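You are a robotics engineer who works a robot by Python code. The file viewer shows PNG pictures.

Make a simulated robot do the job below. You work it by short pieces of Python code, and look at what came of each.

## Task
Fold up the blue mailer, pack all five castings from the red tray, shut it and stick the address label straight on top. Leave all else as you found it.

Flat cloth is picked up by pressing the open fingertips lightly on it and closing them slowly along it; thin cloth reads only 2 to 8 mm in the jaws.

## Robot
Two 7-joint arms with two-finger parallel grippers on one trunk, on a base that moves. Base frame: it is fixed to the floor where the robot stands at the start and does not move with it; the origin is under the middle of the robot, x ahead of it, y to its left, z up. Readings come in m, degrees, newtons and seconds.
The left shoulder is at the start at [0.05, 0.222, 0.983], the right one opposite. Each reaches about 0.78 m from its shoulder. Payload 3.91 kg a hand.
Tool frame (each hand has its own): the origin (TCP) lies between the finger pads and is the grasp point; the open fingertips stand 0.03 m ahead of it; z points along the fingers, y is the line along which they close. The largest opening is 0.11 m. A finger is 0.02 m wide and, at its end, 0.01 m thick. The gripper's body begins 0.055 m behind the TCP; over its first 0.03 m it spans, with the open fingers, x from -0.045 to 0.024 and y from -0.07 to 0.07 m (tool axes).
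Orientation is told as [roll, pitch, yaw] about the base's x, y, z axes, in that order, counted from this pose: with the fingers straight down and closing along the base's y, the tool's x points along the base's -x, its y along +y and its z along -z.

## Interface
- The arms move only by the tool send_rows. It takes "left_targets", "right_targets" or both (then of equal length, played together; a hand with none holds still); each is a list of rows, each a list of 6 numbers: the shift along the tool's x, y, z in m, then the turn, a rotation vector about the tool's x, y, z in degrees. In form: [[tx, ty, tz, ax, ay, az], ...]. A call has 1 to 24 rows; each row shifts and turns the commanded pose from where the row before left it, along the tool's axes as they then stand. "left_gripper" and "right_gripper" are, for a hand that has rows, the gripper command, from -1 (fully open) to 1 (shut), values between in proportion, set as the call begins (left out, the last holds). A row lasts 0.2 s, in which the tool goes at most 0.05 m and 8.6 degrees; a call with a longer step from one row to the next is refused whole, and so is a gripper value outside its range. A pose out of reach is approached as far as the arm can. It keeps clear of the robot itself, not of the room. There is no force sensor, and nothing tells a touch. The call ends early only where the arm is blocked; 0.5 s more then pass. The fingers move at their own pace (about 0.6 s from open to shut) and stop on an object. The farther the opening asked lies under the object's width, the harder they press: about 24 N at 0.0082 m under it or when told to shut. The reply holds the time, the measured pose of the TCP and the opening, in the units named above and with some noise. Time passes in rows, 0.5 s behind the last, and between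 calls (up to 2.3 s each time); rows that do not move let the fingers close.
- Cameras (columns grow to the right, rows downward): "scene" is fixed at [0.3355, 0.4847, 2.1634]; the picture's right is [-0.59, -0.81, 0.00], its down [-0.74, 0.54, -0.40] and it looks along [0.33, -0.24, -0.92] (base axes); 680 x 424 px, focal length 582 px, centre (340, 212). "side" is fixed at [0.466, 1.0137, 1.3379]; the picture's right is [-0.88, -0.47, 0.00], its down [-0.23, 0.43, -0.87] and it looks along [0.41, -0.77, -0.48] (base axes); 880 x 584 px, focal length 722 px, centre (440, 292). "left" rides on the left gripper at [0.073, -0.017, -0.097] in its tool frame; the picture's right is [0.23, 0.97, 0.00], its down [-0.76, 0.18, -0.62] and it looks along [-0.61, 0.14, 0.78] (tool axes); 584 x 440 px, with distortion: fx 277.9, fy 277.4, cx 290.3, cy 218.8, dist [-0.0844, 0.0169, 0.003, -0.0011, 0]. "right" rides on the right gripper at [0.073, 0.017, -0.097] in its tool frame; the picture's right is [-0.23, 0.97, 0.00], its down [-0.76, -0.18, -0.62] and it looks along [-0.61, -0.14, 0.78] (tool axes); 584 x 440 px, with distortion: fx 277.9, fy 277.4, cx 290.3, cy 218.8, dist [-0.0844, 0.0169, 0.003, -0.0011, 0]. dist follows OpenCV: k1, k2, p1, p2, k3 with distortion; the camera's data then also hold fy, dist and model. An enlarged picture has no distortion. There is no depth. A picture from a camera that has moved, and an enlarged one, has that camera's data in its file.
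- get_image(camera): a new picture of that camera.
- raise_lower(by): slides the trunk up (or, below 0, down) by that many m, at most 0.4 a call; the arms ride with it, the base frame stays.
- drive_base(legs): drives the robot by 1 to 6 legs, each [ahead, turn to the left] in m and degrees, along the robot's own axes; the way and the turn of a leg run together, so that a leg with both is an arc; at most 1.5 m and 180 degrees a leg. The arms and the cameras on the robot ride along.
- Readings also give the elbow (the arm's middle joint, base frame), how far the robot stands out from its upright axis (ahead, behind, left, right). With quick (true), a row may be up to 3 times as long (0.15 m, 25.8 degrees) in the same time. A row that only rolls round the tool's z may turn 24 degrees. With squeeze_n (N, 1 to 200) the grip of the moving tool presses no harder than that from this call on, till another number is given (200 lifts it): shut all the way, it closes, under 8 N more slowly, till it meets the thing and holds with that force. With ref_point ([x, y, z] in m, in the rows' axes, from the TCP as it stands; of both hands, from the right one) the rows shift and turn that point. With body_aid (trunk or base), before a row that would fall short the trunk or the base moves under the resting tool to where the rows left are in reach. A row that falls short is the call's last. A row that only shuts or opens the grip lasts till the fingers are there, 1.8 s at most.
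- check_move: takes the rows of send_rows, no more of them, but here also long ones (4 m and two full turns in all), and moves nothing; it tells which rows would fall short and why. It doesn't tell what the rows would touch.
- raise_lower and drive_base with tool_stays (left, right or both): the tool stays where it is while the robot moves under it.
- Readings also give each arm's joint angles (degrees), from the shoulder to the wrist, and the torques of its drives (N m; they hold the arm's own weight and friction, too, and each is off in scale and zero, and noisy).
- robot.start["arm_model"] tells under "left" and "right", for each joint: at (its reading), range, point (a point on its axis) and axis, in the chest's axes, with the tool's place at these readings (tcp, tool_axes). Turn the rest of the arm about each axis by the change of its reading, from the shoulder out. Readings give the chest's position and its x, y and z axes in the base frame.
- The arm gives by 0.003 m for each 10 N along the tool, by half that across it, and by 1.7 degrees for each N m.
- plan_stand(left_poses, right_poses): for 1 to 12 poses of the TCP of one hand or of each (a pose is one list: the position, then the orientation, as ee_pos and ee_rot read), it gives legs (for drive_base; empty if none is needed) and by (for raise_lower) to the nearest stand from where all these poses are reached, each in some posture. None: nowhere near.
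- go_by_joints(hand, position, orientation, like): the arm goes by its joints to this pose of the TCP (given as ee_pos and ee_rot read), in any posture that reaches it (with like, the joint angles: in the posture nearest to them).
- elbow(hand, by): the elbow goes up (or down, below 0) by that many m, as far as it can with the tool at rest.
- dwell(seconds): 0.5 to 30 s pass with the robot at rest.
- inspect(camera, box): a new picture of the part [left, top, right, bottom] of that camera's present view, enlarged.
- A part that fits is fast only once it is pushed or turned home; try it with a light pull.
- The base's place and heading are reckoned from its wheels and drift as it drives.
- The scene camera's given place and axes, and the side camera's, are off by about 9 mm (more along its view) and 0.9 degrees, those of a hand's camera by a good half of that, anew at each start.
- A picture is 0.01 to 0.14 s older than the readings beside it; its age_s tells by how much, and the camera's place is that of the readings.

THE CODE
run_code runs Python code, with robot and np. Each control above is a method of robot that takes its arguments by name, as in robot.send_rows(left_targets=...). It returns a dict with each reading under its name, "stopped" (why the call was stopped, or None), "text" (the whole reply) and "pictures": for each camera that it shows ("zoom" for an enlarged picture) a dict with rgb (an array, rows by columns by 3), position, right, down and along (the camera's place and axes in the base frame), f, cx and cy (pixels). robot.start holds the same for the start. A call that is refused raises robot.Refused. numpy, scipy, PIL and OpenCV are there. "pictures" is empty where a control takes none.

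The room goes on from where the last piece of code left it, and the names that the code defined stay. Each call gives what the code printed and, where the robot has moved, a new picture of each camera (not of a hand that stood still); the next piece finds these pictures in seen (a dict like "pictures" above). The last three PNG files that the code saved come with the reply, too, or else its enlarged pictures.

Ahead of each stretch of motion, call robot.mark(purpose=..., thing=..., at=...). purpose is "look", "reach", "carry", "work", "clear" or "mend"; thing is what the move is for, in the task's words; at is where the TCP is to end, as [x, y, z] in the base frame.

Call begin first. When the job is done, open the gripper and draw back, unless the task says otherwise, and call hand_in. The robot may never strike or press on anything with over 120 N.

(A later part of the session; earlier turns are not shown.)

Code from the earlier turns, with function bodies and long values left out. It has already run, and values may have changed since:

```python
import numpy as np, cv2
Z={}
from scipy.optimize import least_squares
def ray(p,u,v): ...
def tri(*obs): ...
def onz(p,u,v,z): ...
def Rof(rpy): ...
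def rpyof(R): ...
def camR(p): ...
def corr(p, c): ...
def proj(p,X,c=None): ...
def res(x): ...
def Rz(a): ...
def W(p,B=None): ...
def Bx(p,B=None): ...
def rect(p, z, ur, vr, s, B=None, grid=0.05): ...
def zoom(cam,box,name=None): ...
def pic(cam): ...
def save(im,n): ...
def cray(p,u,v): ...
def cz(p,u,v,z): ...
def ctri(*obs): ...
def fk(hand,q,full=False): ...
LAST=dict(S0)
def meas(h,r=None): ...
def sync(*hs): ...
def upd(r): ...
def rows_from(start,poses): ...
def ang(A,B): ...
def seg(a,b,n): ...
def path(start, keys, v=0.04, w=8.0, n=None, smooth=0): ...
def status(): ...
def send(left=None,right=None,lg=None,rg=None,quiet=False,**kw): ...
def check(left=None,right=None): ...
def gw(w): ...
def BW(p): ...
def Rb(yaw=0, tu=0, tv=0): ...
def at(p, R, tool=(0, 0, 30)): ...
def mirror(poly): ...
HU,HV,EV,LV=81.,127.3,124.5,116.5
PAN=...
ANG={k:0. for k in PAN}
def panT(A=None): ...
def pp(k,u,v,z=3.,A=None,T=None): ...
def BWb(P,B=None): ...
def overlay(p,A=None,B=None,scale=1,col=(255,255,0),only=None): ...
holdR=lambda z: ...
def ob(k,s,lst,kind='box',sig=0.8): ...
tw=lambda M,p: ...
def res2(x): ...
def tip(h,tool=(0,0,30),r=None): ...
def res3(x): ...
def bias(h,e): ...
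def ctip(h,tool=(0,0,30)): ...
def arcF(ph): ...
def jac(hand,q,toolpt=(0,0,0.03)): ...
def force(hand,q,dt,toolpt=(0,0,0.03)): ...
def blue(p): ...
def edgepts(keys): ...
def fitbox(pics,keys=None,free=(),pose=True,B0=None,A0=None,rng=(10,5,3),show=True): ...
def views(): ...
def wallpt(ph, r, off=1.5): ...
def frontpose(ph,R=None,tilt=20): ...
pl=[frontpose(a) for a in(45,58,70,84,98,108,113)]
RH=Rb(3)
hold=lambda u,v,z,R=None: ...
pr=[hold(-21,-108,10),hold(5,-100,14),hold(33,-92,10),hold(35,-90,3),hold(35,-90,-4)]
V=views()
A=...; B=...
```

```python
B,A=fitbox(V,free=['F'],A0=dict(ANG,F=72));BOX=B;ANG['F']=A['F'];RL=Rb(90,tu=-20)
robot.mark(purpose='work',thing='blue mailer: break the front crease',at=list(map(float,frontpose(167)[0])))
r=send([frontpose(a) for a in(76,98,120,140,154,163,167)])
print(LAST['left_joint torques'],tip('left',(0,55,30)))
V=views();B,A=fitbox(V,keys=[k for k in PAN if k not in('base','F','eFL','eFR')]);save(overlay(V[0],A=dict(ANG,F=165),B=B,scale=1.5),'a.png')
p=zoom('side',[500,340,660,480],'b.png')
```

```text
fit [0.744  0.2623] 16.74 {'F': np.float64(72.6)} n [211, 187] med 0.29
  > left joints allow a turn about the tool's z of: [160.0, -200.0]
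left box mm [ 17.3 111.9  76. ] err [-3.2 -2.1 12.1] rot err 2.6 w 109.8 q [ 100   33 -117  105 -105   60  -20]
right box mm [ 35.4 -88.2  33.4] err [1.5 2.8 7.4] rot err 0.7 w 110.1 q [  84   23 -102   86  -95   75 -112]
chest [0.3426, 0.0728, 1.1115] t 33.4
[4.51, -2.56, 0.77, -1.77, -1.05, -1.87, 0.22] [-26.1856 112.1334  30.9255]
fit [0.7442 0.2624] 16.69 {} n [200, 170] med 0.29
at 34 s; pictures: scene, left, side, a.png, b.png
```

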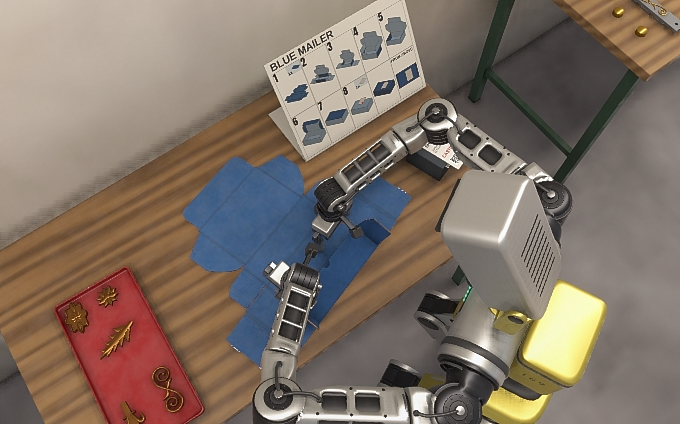

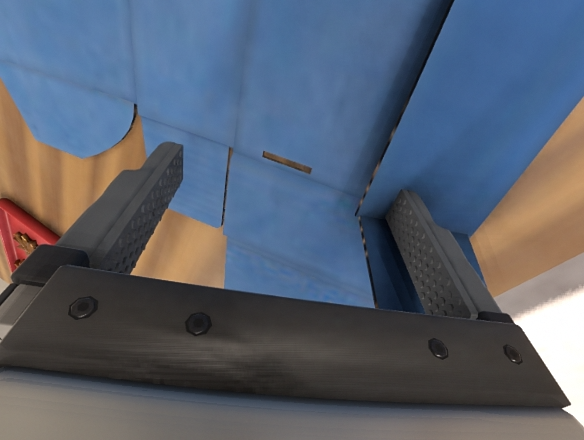

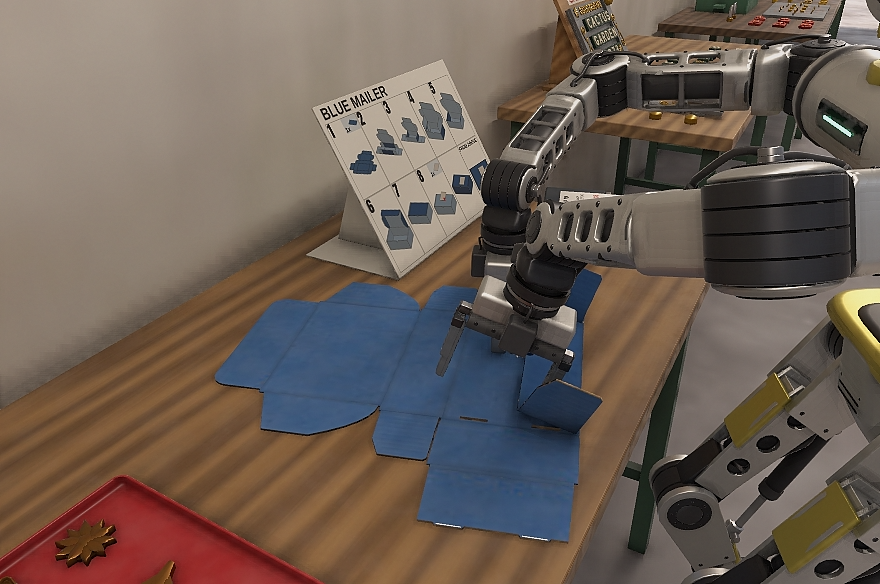

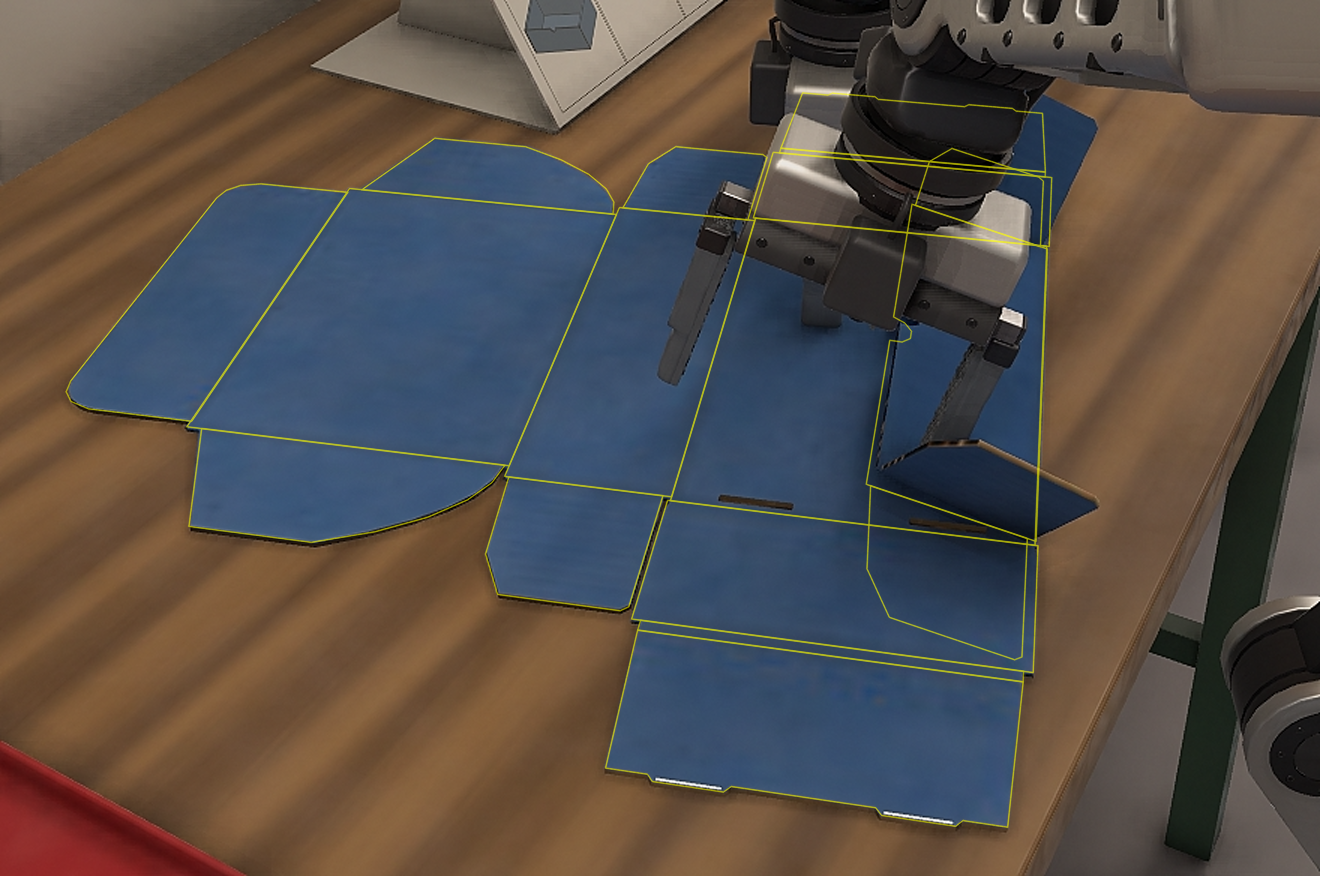

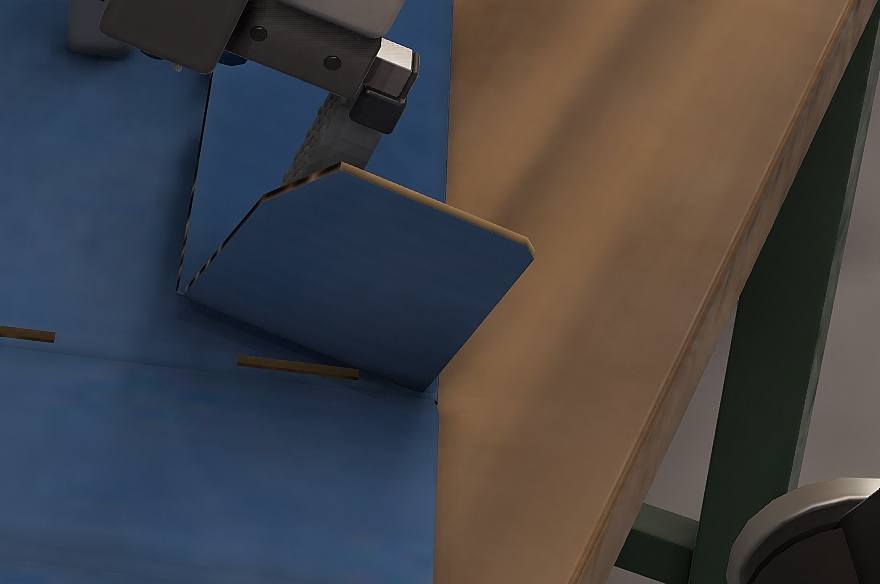

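```python
BOX=B
V0=views();fitbox(V0,free=['eFL','eFR','F'],A0=dict(ANG,F=153,eFL=-60,eFR=-60),rng=(10,6,3))
robot.mark(purpose='clear',thing='blue mailer: let the front wall go',at=list(map(float,frontpose(62)[0])))
r=send([frontpose(a) for a in(152,135,112,88,70,62)])
V=views()
save(overlay(V[0],A=dict(ANG,F=78),scale=1.5),'a.png');save(overlay(V[1],A=dict(ANG,F=78),scale=1.5),'b.png');save(overlay(pic('left'),A=dict(ANG,F=78),scale=2),'c.png')
```

```text
fit [0.7441 0.2624] 16.67 {'eFL': np.float64(-72.7), 'eFR': np.float64(-76.0), 'F': np.float64(161.0)} n [245, 213] med 0.25
  > left joints allow a turn about the tool's z of: [180.0, -210.0]
left box mm [-72.7 112.8 100.3] err [-0.7 -1.2 -1.3] rot err 0.2 w 109.9 q [ 105   42 -118  129 -115   66   -3]
right box mm [ 35.4 -88.3  33.4] err [1.7 2.8 7.4] rot err 0.6 w 110.1 q [  84   24 -102   87  -95   75 -112]
chest [0.3429, 0.0739, 1.1126] t 35.7
at 36 s; pictures: scene, left, side, a.png, b.png, c.png
```

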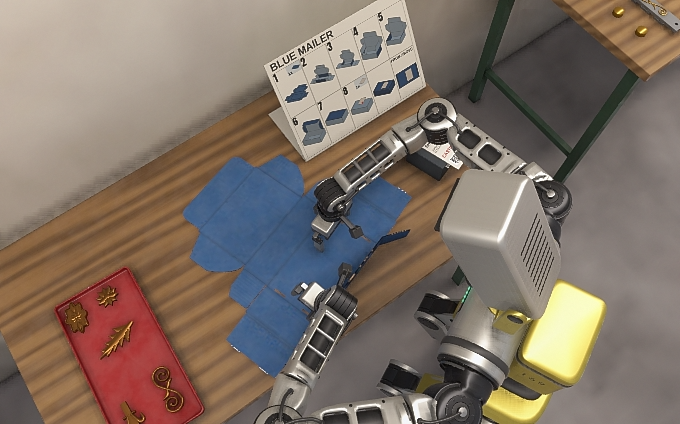

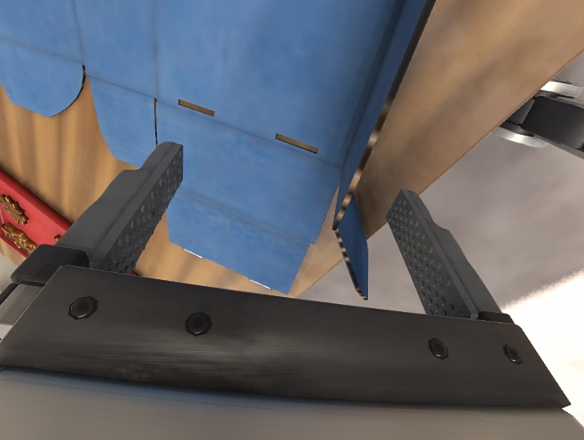

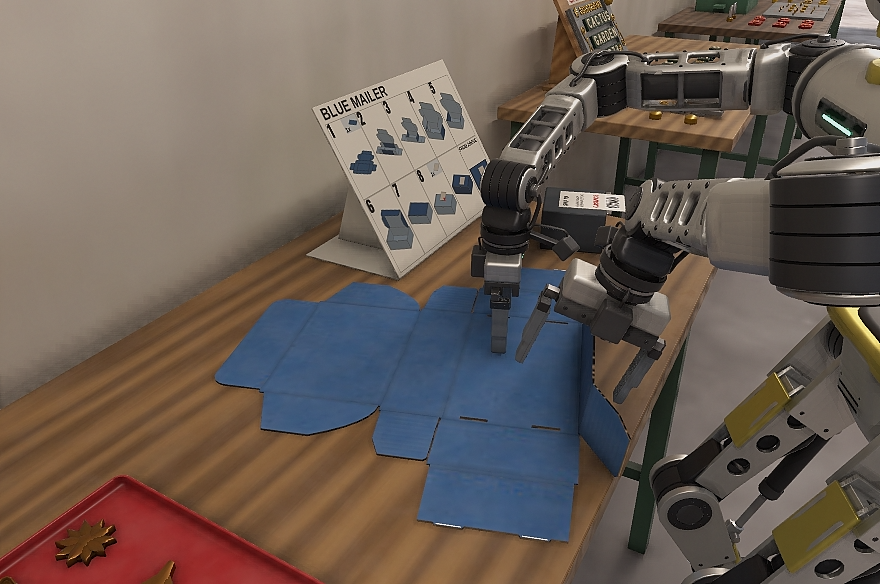

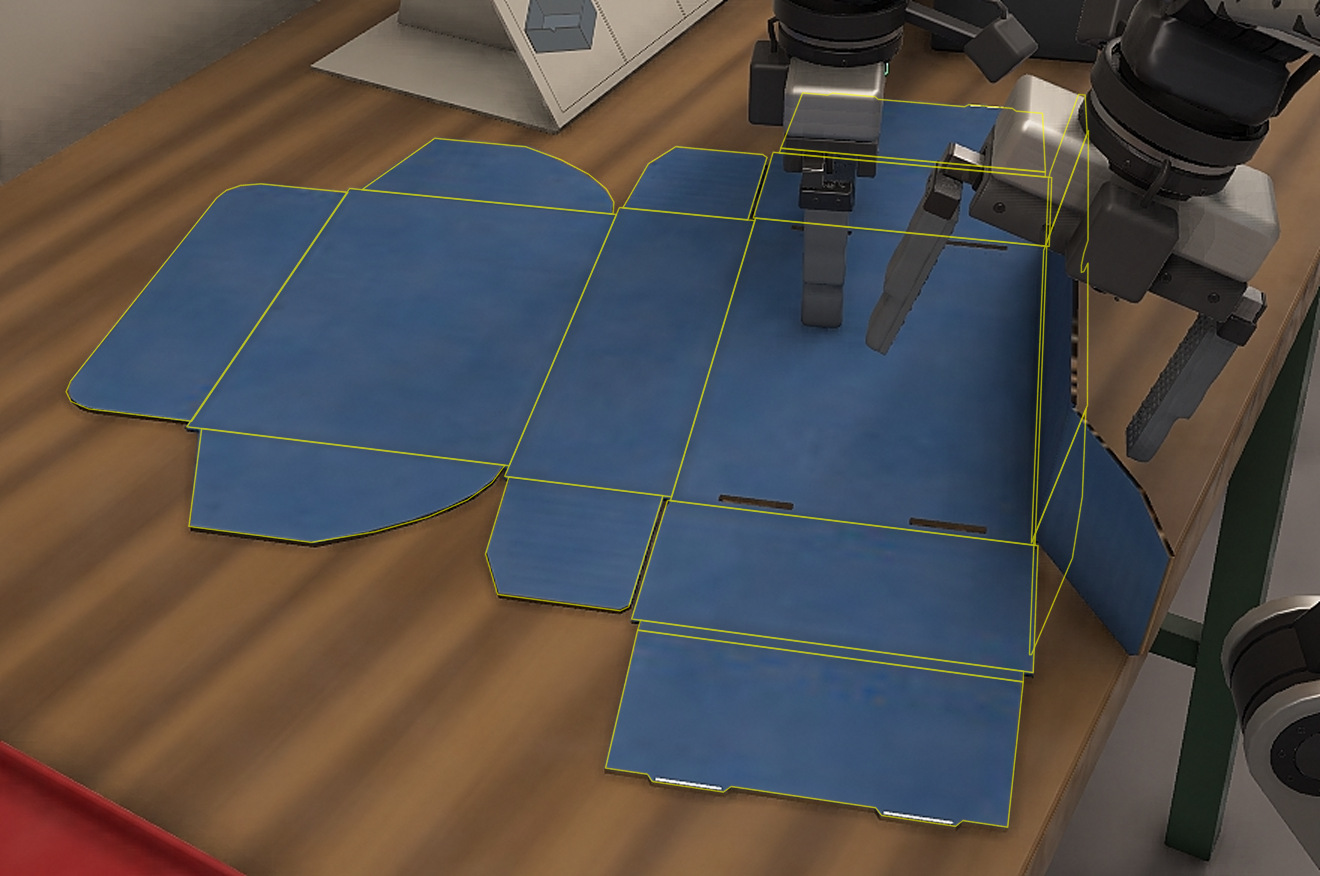

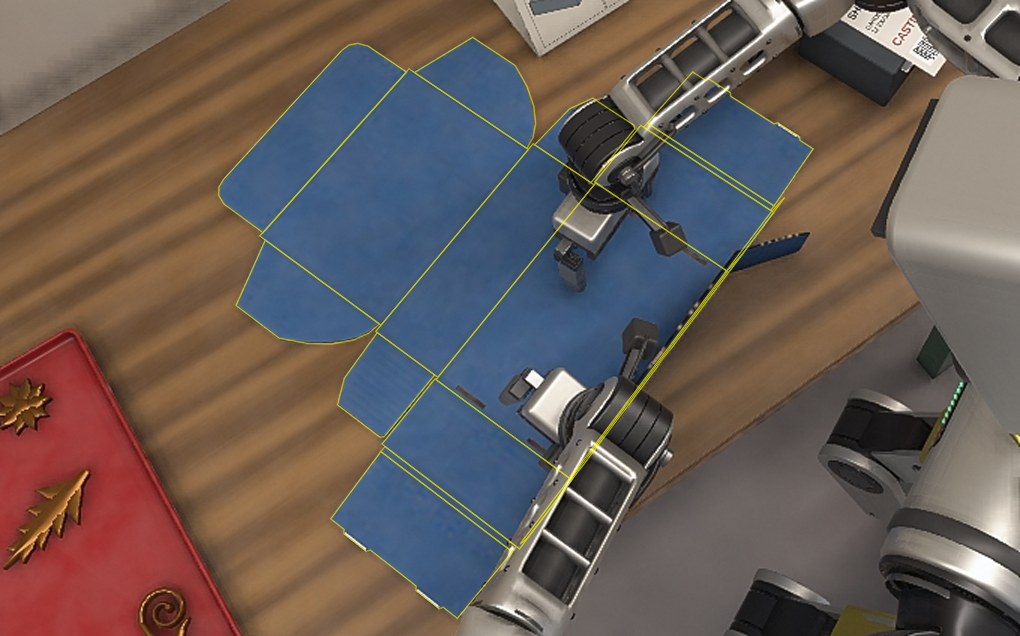

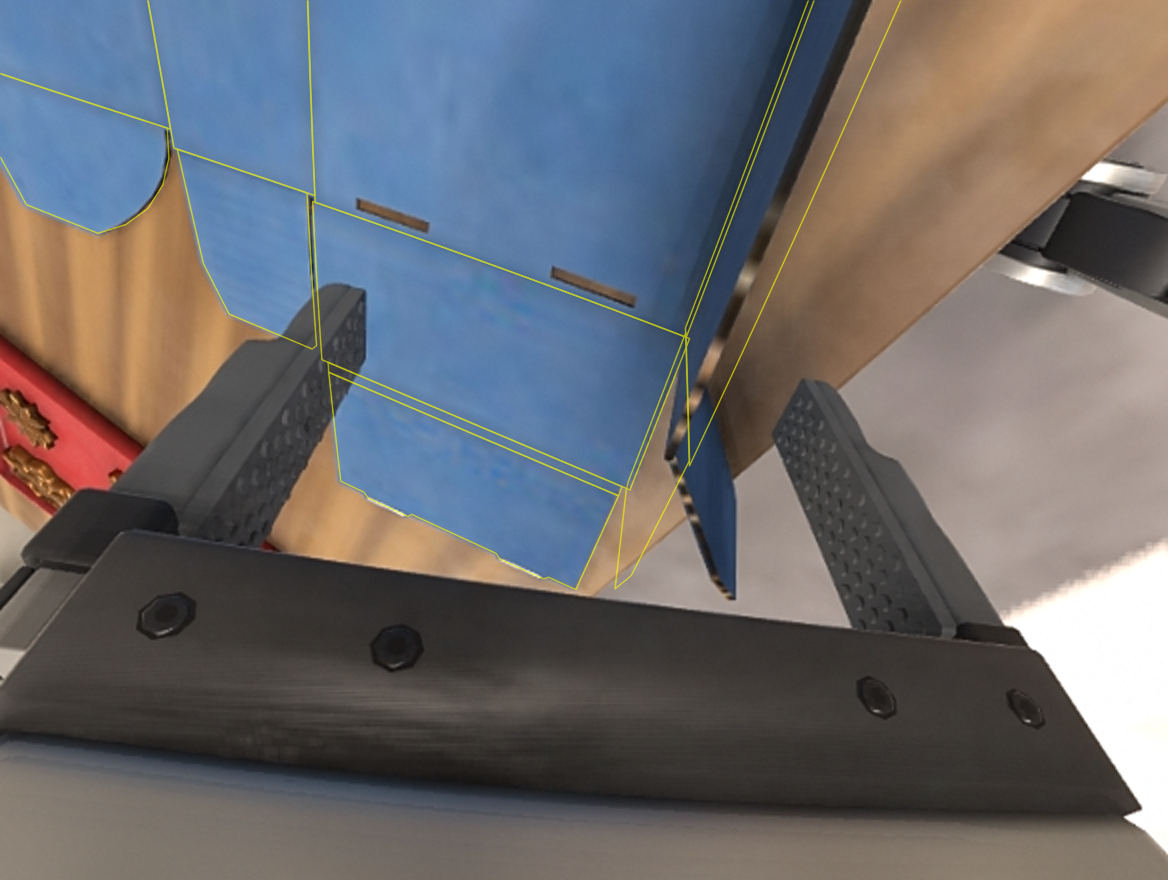

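```python
def fitpts(obs,free,A0=None,B=None):
    A=dict(A0 or ANG)
    def f(x):
        A.update(dict(zip(free,x)));T=panT(A)
        return np.concatenate([(proj(p,BWb(pp(k,*q,T=T),B))[0]-uv)/p['f']*np.linalg.norm(BWb(pp(k,*q,T=T),B)-p['position'])*1000 for p,uv,k,q in obs])
    s=least_squares(f,[A[k] for k in free]);f(s.x);print({k:round(float(A[k]),1) for k in free},'res mm',s.fun.round(1));return A
lp=pic('left')
ANG=fitpts([(V[0],np.array((1171,556))/1.5,'eFL',(-141,202,1.5)),(V[0],np.array((1135,655))/1.5,'eFL',(-88,202,1.5)),(V[0],np.array((1075,410))/1.5,'F',(-159,124.5,1.5)),(lp,np.array((671,457))/2,'F',(-159,124.5,1.5)),(lp,np.array((732,598))/2,'eFL',(-141,202,1.5)),(V[1],np.array((806,235))/1.5,'eFR',(-141,-202,1.5))],['F','eFL','eFR'],dict(ANG,F=82,eFL=-33,eFR=-33))
def earpt(eps,rho=52,su=-1,sv=1,hu=5,hv=10,u0=81):
    # centre of the pushing fingertip against the outer face of an upright ear
    a=np.radians(eps);d=np.array([-su*np.sin(a),sv*np.cos(a)]);n=np.array([su*np.cos(a),sv*np.sin(a)])
    return np.array([su*u0,sv*EV])+rho*d+(hu*abs(np.cos(a))+hv*abs(np.sin(a))+1.5)*n
RV=Rb(90);TP=(0,60,30)
pl=[at((-128,128,42),Rb(90,tu=-13),TP),at((-135,147,26),Rb(90,tu=-6),TP),at((-126,160,14),RV,TP)]+[at((*earpt(e,u0=83),10),RV,TP) for e in(-15,10,35,60,85,110,135,155,168,174)]
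check(pl)
```

```text
{'F': 83.0, 'eFL': -33.1, 'eFR': -34.6} res mm [ 0.1  1.   1.5  0.9 -0.1 -3.3 -0.5  0.7 -0.8  1.8  4.3 -1.7]
left every row is in reach
at 36 s; pictures: scene, side
```

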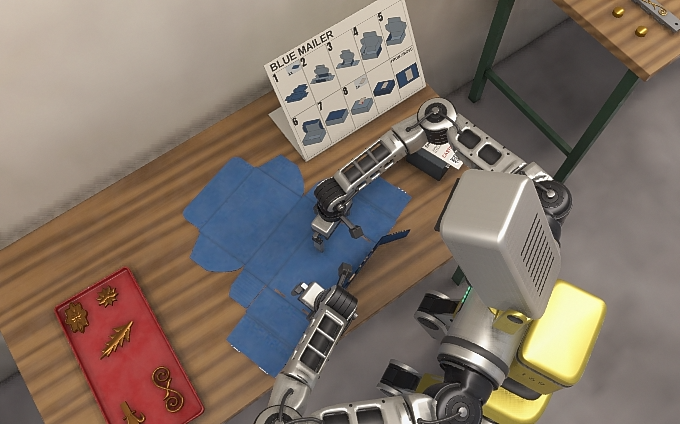

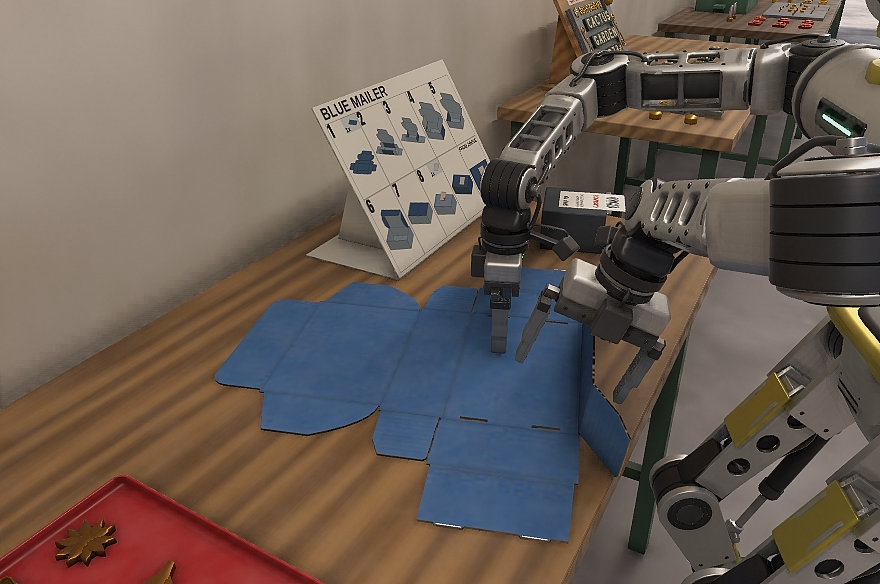

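```python
robot.mark(purpose='work',thing='blue mailer: fold in the left front ear',at=list(map(float,pl[-1][0])))
r=send(pl)
print(LAST['left_joint torques'],tip('left',TP))
V=views();B,A=fitbox(V,keys=[k for k in PAN if k not in('base','F','eFL','eFR')]);save(overlay(V[0],A=dict(ANG,F=78,eFL=172),B=B,scale=1.5),'a.png')
save(overlay(pic('left'),A=dict(ANG,F=78,eFL=172),B=B,scale=2),'b.png')
```

```text
> left joints allow a turn about the tool's z of: [140.0, -200.0]
left box mm [-7.9 70.3 38.5] err [ 2.2 -3.3 -1.5] rot err 0.5 w 109.0 q [  96   22 -118   94  -86   64  -28]
right box mm [ 35.2 -88.2  33.4] err [1.5 2.8 7.4] rot err 0.3 w 110.1 q [  84   24 -102   87  -95   75 -112]
chest [0.3437, 0.0724, 1.1118] t 38.7
[12.67, -0.3, 5.91, 1.08, 0.75, 0.01, -0.04] [-67.6673  70.4614   8.0823]
fit [0.7437 0.262 ] 17.0 {} n [212, 172] med 0.31
at 39 s; pictures: scene, left, side, a.png, b.png
```

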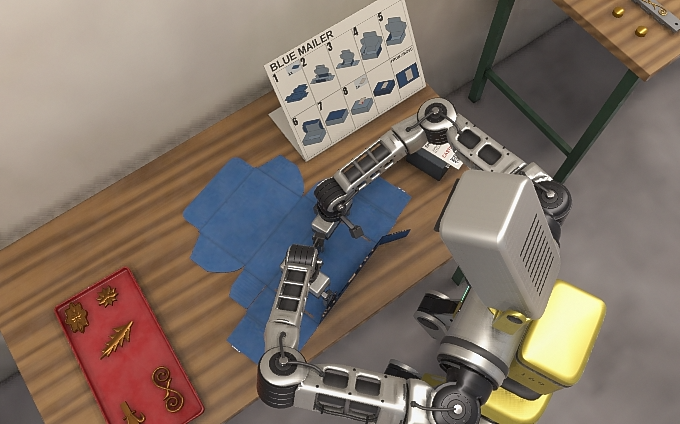

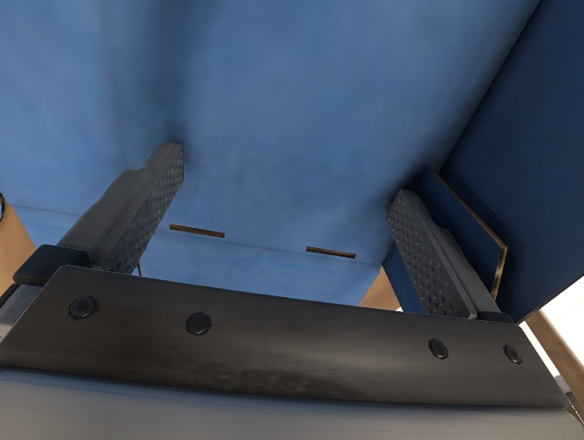

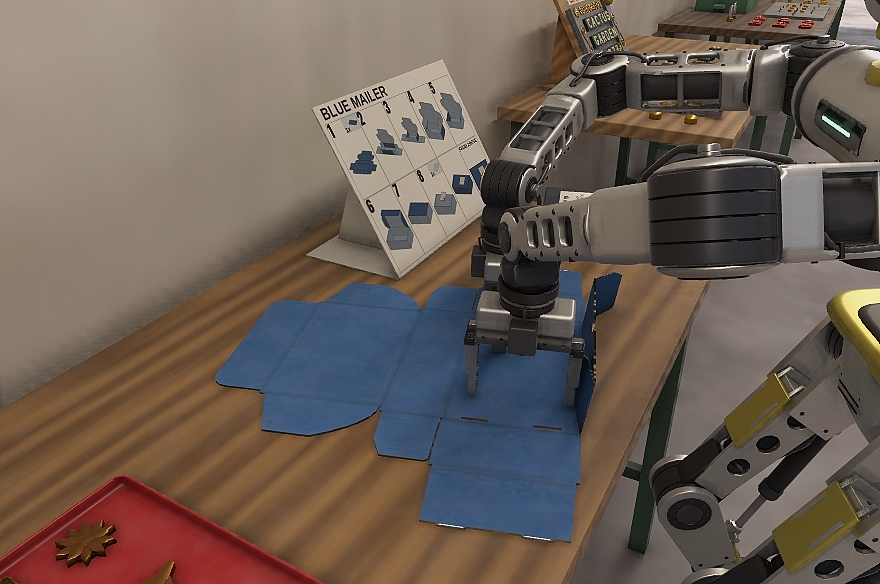

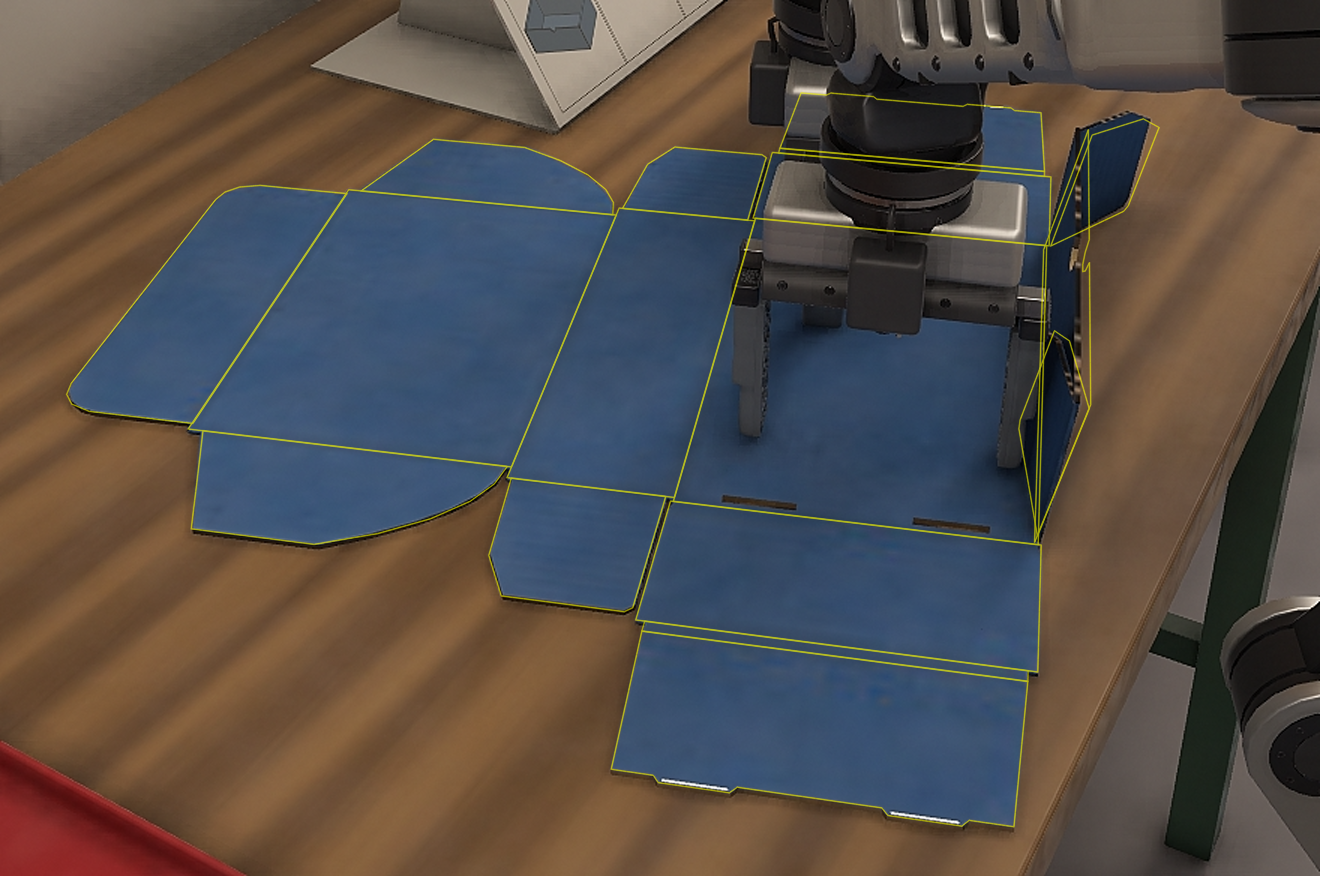

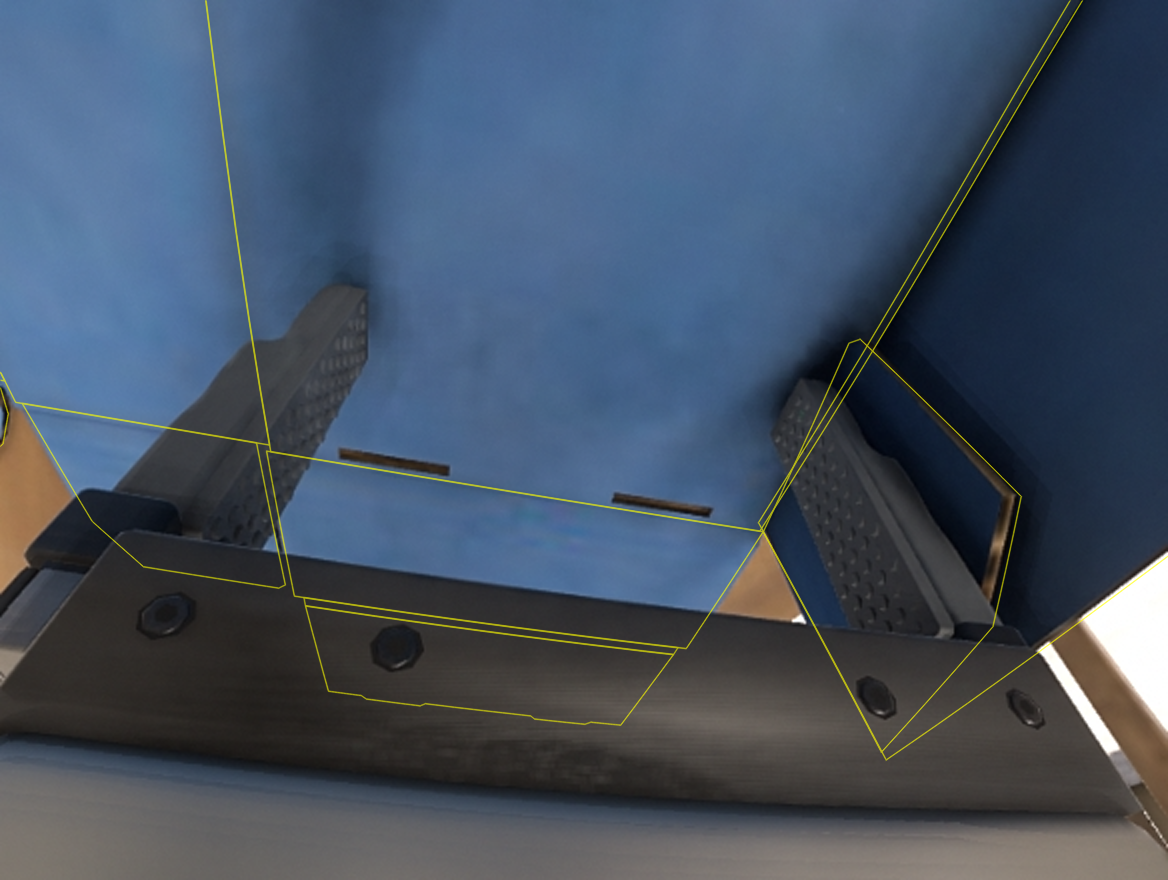

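```python
BOX=B;RV=Rb(90);RE=Rb(0,tv=3)
pl=[at((*earpt(e,u0=83),z),RV,TP) for e,z in((160,10),(135,12),(110,14),(85,18),(62,22))]
PE=at((115,207,9),RE,(0,55,30))
pl+=path(pl[-1],[PE],w=8.3)
check(pl)
robot.mark(purpose='reach',thing='blue mailer: left back ear',at=list(map(float,PE[0])))
r=send(pl)
V=views();B,A=fitbox(V,keys=[k for k in PAN if k not in('base','F','eFL','eFR')]);BOX=B;save(overlay(V[0],A=dict(ANG,F=82,eFL=85),scale=1.5),'a.png')
save(overlay(V[1],A=dict(ANG,F=82,eFL=85),scale=1.5),'b.png');lp=pic('left');save(overlay(lp,A=dict(ANG,F=82,eFL=85),scale=2),'c.png')
```

```text
left every row is in reach
  > left joints allow a turn about the tool's z of: [20.0, -330.0]
left box mm [115.7 151.6  42.2] err [ 0.7 -2.1  0.4] rot err 0.2 w 110.1 q [  87   19 -107   54  -78   72 -153]
right box mm [ 35.4 -88.2  33.4] err [1.5 2.8 7.4] rot err 0.3 w 110.1 q [  84   24 -102   87  -95   75 -112]
chest [0.343, 0.0744, 1.1093] t 42.3
fit [0.7435 0.262 ] 17.06 {} n [157, 145] med 0.24
at 42 s; pictures: scene, left, side, a.png, b.png, c.png
```

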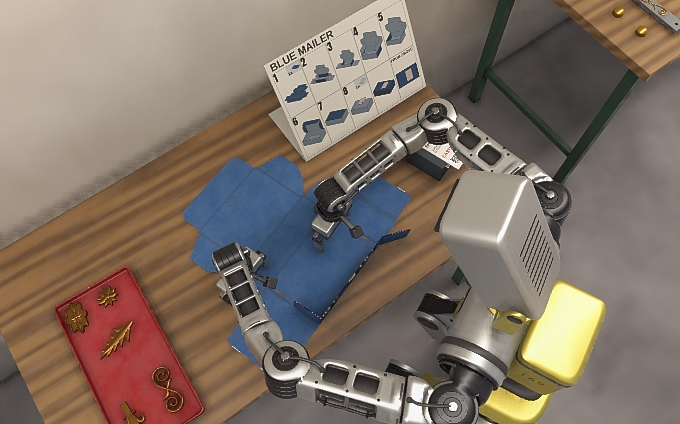

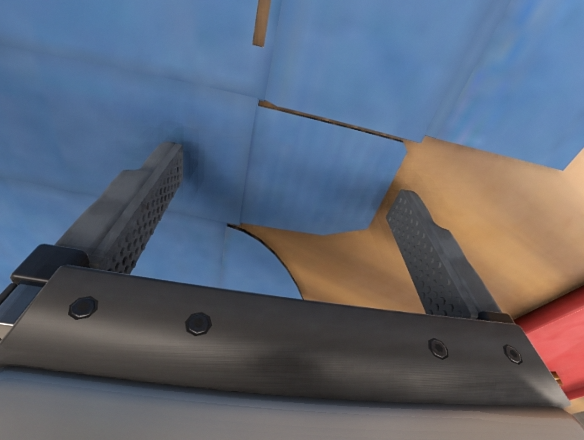

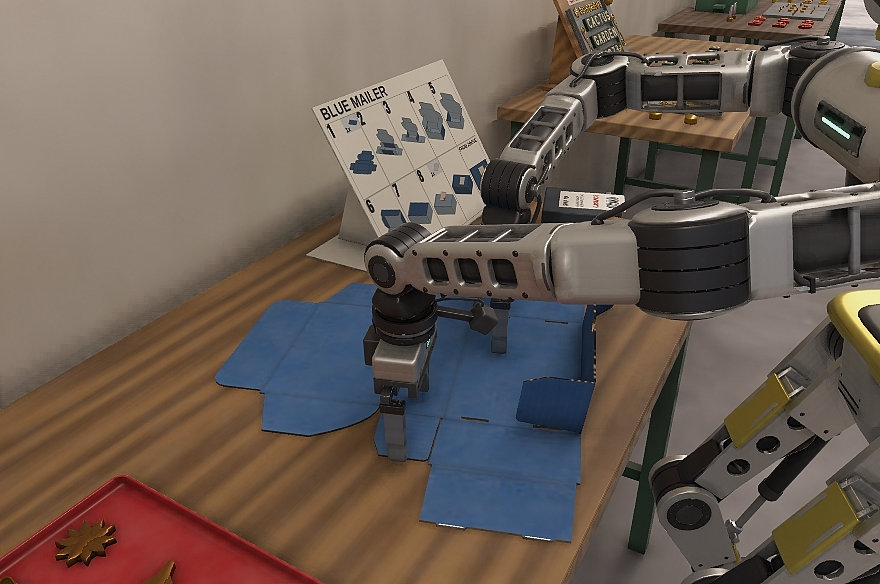

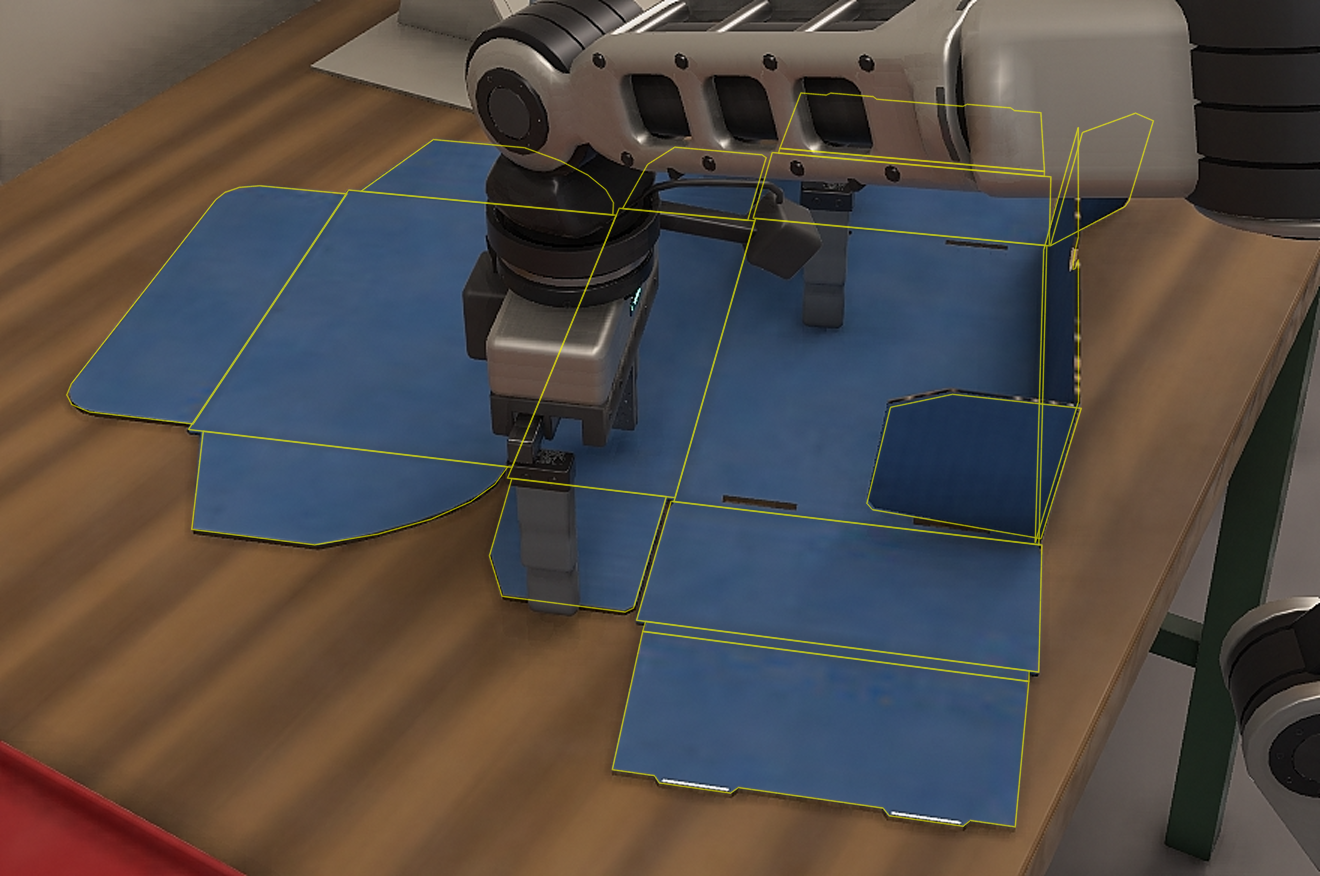

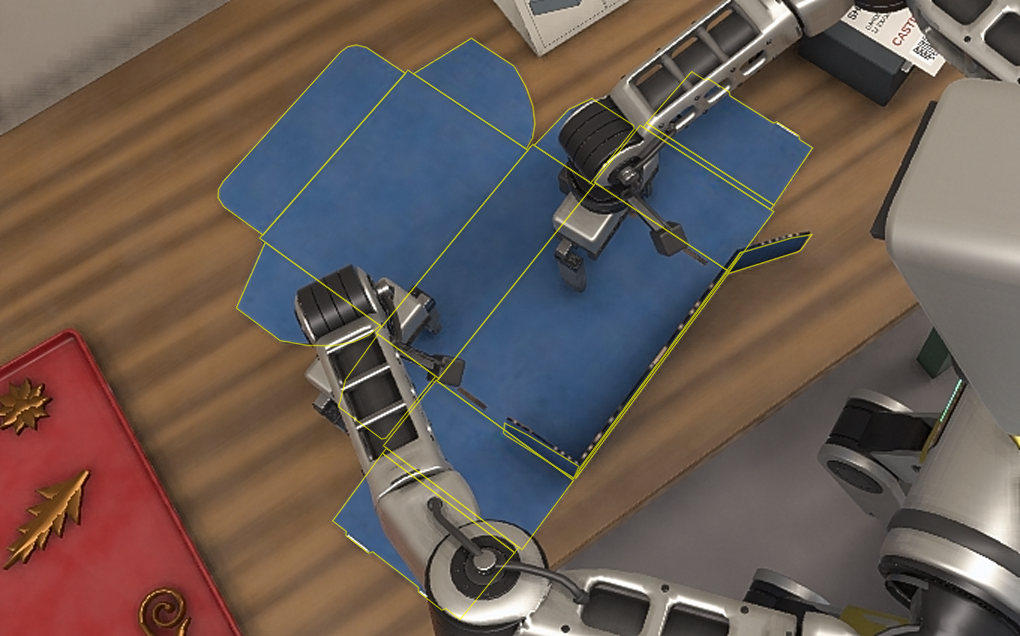

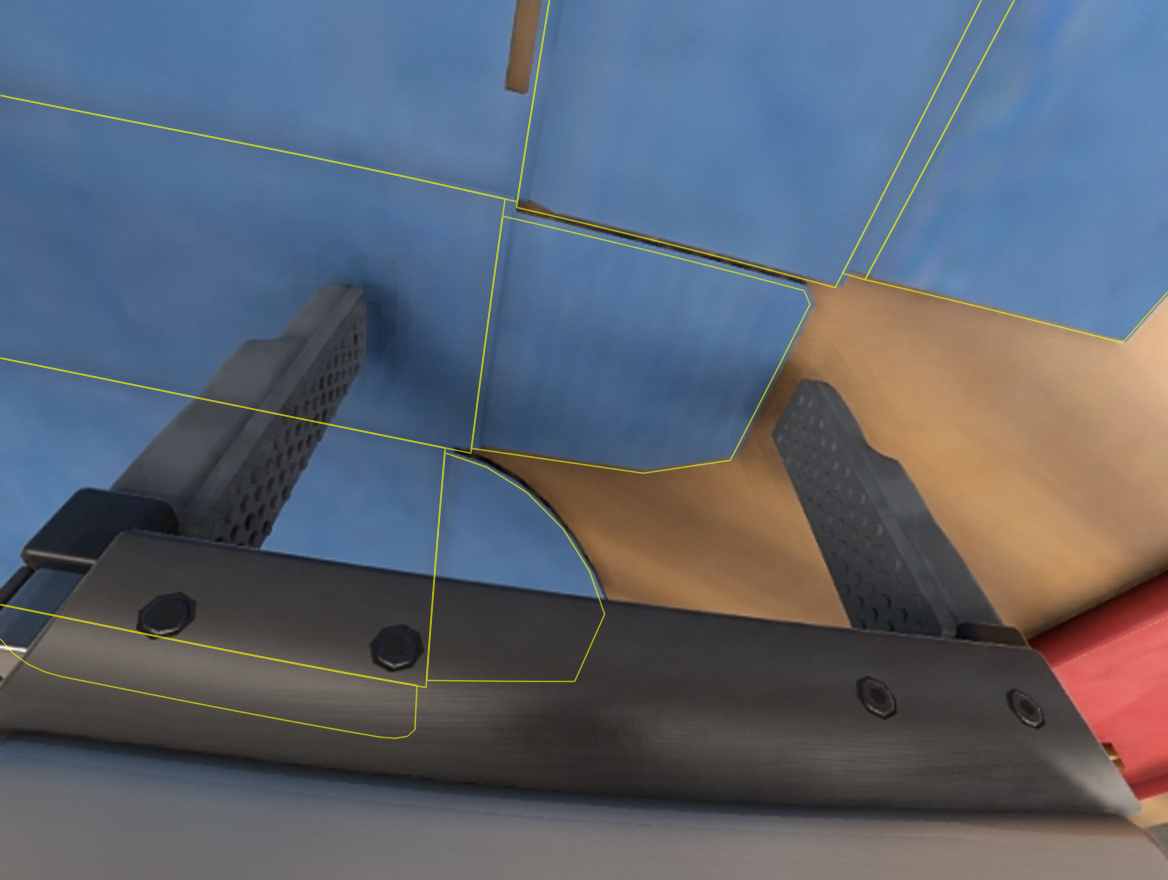

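```python
ANG.update(F=82.5,eFL=90);bias('left',(0.5,-1.4,-0.6))
RE=Rb(0,tv=3)
P=at((115,204.5,-0.5),RE,(0,55,30))
robot.mark(purpose='work',thing='blue mailer: raise the left back ear',at=list(map(float,P[0])))
r=send([at((115,204.5,3),RE,(0,55,30)),P],quiet=True);print(tip('left',(0,55,30)),LAST['left_joint torques'])
r=send([P,P,P],lg=1,squeeze_n=4,quiet=True);print(LAST['left_width'],tip('left',(0,LAST['left_width']*500,30)),LAST['left_joint torques'])
def arcE(ph,b): return (P[0]+Rz(BOX[1])@np.array([0,-77.5*(1-np.cos(np.radians(ph)))-b,77.5*np.sin(np.radians(ph))])/1000,P[1])
r=send([arcE(a,b) for a,b in((2,0.3),(6,0.7),(13,1),(21,1),(29,1),(35,1))])
print(tip('left',(0,LAST['left_width']*500,30)),LAST['left_joint torques'])
lp=pic('left');save(overlay(lp,A=dict(ANG,eBL=33),scale=2),'a.png');p=zoom('side',[340,370,460,480],'b.png')
```

```text
[114.3881 205.4748   0.6627] [15.76, -0.17, 4.34, -1.35, -0.14, -0.55, -0.11]
0.0953 [115.4521 202.5509   0.7741] [15.78, -3.18, 6.01, 1.13, 1.12, -0.93, -0.13]
  > left joints allow a turn about the tool's z of: [20.0, -330.0]
left box mm [114.9 140.6  76.8] err [-0.1  4.5  0. ] rot err 1.1 w 95.4 q [  91   18 -108   57  -78   75 -150]
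right box mm [ 35.5 -88.3  33.4] err [1.5 2.8 7.4] rot err 0.3 w 110.1 q [  84   24 -102   87  -95   75 -112]
chest [0.3432, 0.0731, 1.111] t 50.2
[114.9194 187.2643  45.235 ] [14.34, -4.11, 5.54, 1.43, 1.55, -0.53, 0.1]
at 52 s; pictures: scene, left, side, a.png, b.png
```

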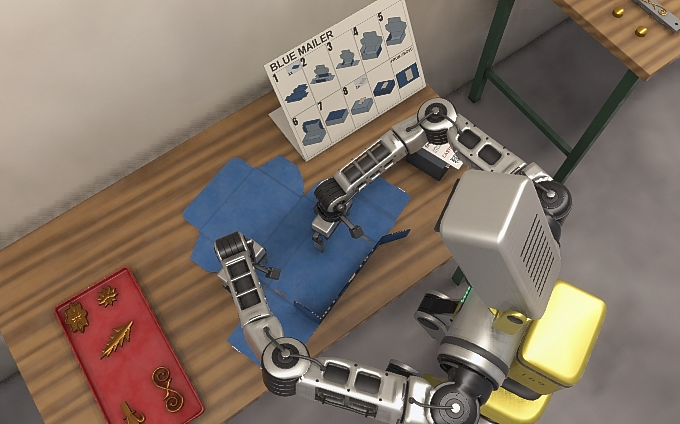

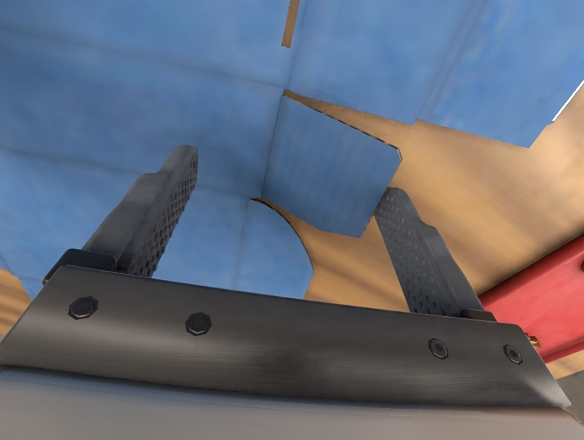

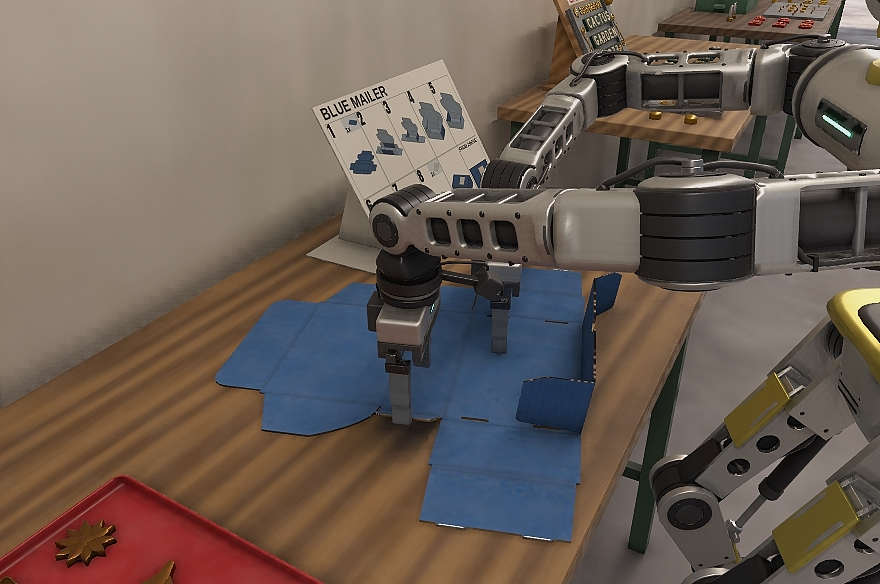

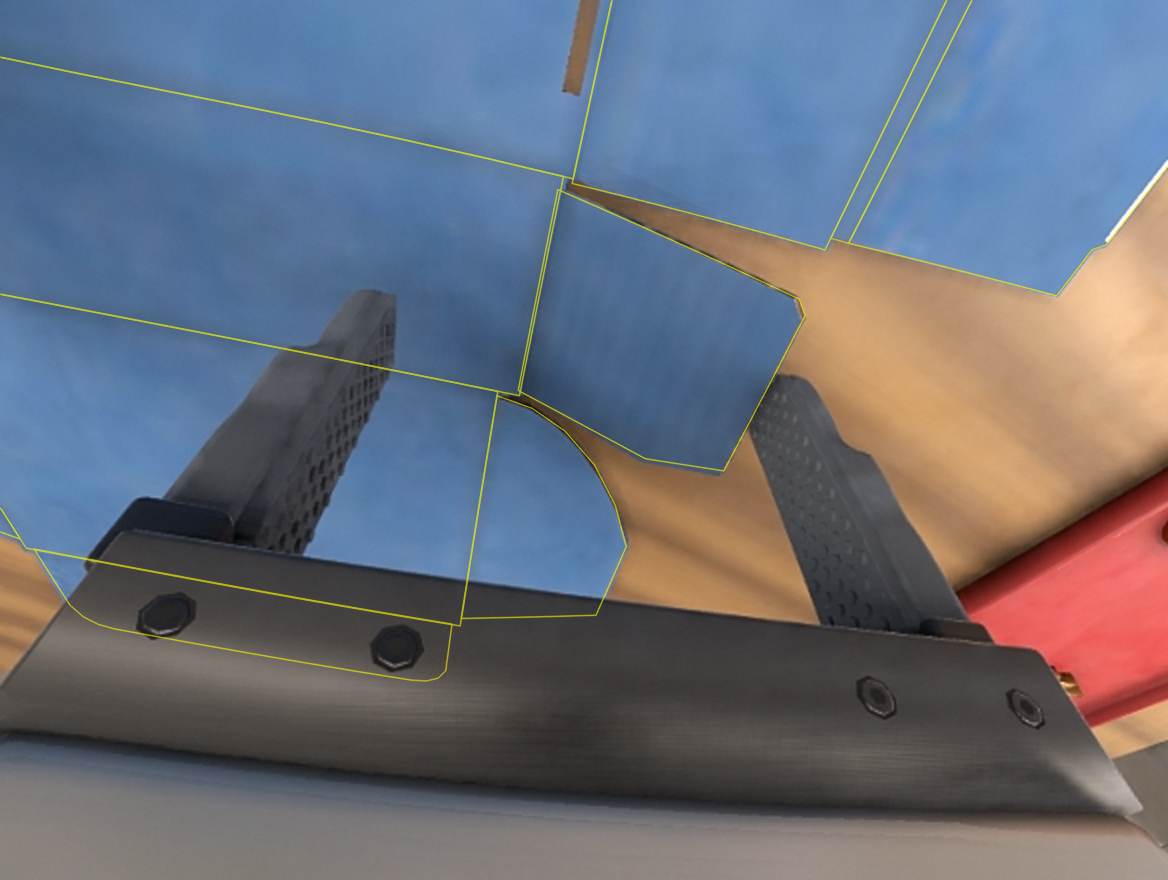

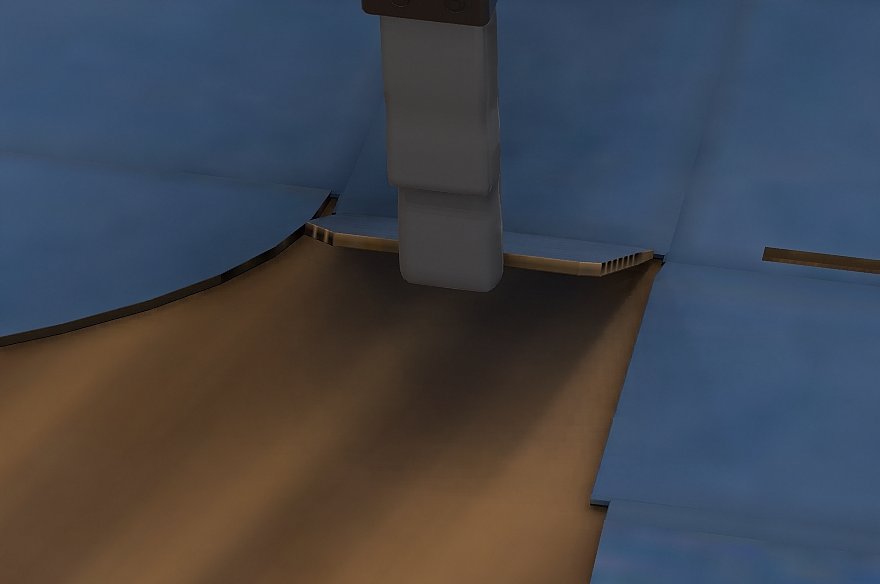

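```python
p=zoom('left',[345,165,425,245],'a.png');Z['e1']=p
q=zoom('side',[380,400,440,440],'b.png')
A=fitpts([(lp,np.array((803,317))/2,'eBL',(88,202,3)),(lp,np.array((722,473))/2,'eBL',(141,202,3))],['eBL'],dict(ANG,eBL=33))
M=meas('left')
for zz in(0,3):
    X=BWb(pp('eBL',115,202,zz,A));print((M[1].T@(X-M[0])*1000).round(1),LAST['left_width']*500)
```

```text
{'eBL': 34.1} res mm [ 0.1 -0.  -0.   0.1]
[-0.1 50.  31.5] 47.7
[-0.1 48.2 29. ] 47.7
at 54 s; pictures: a.png, b.png
```

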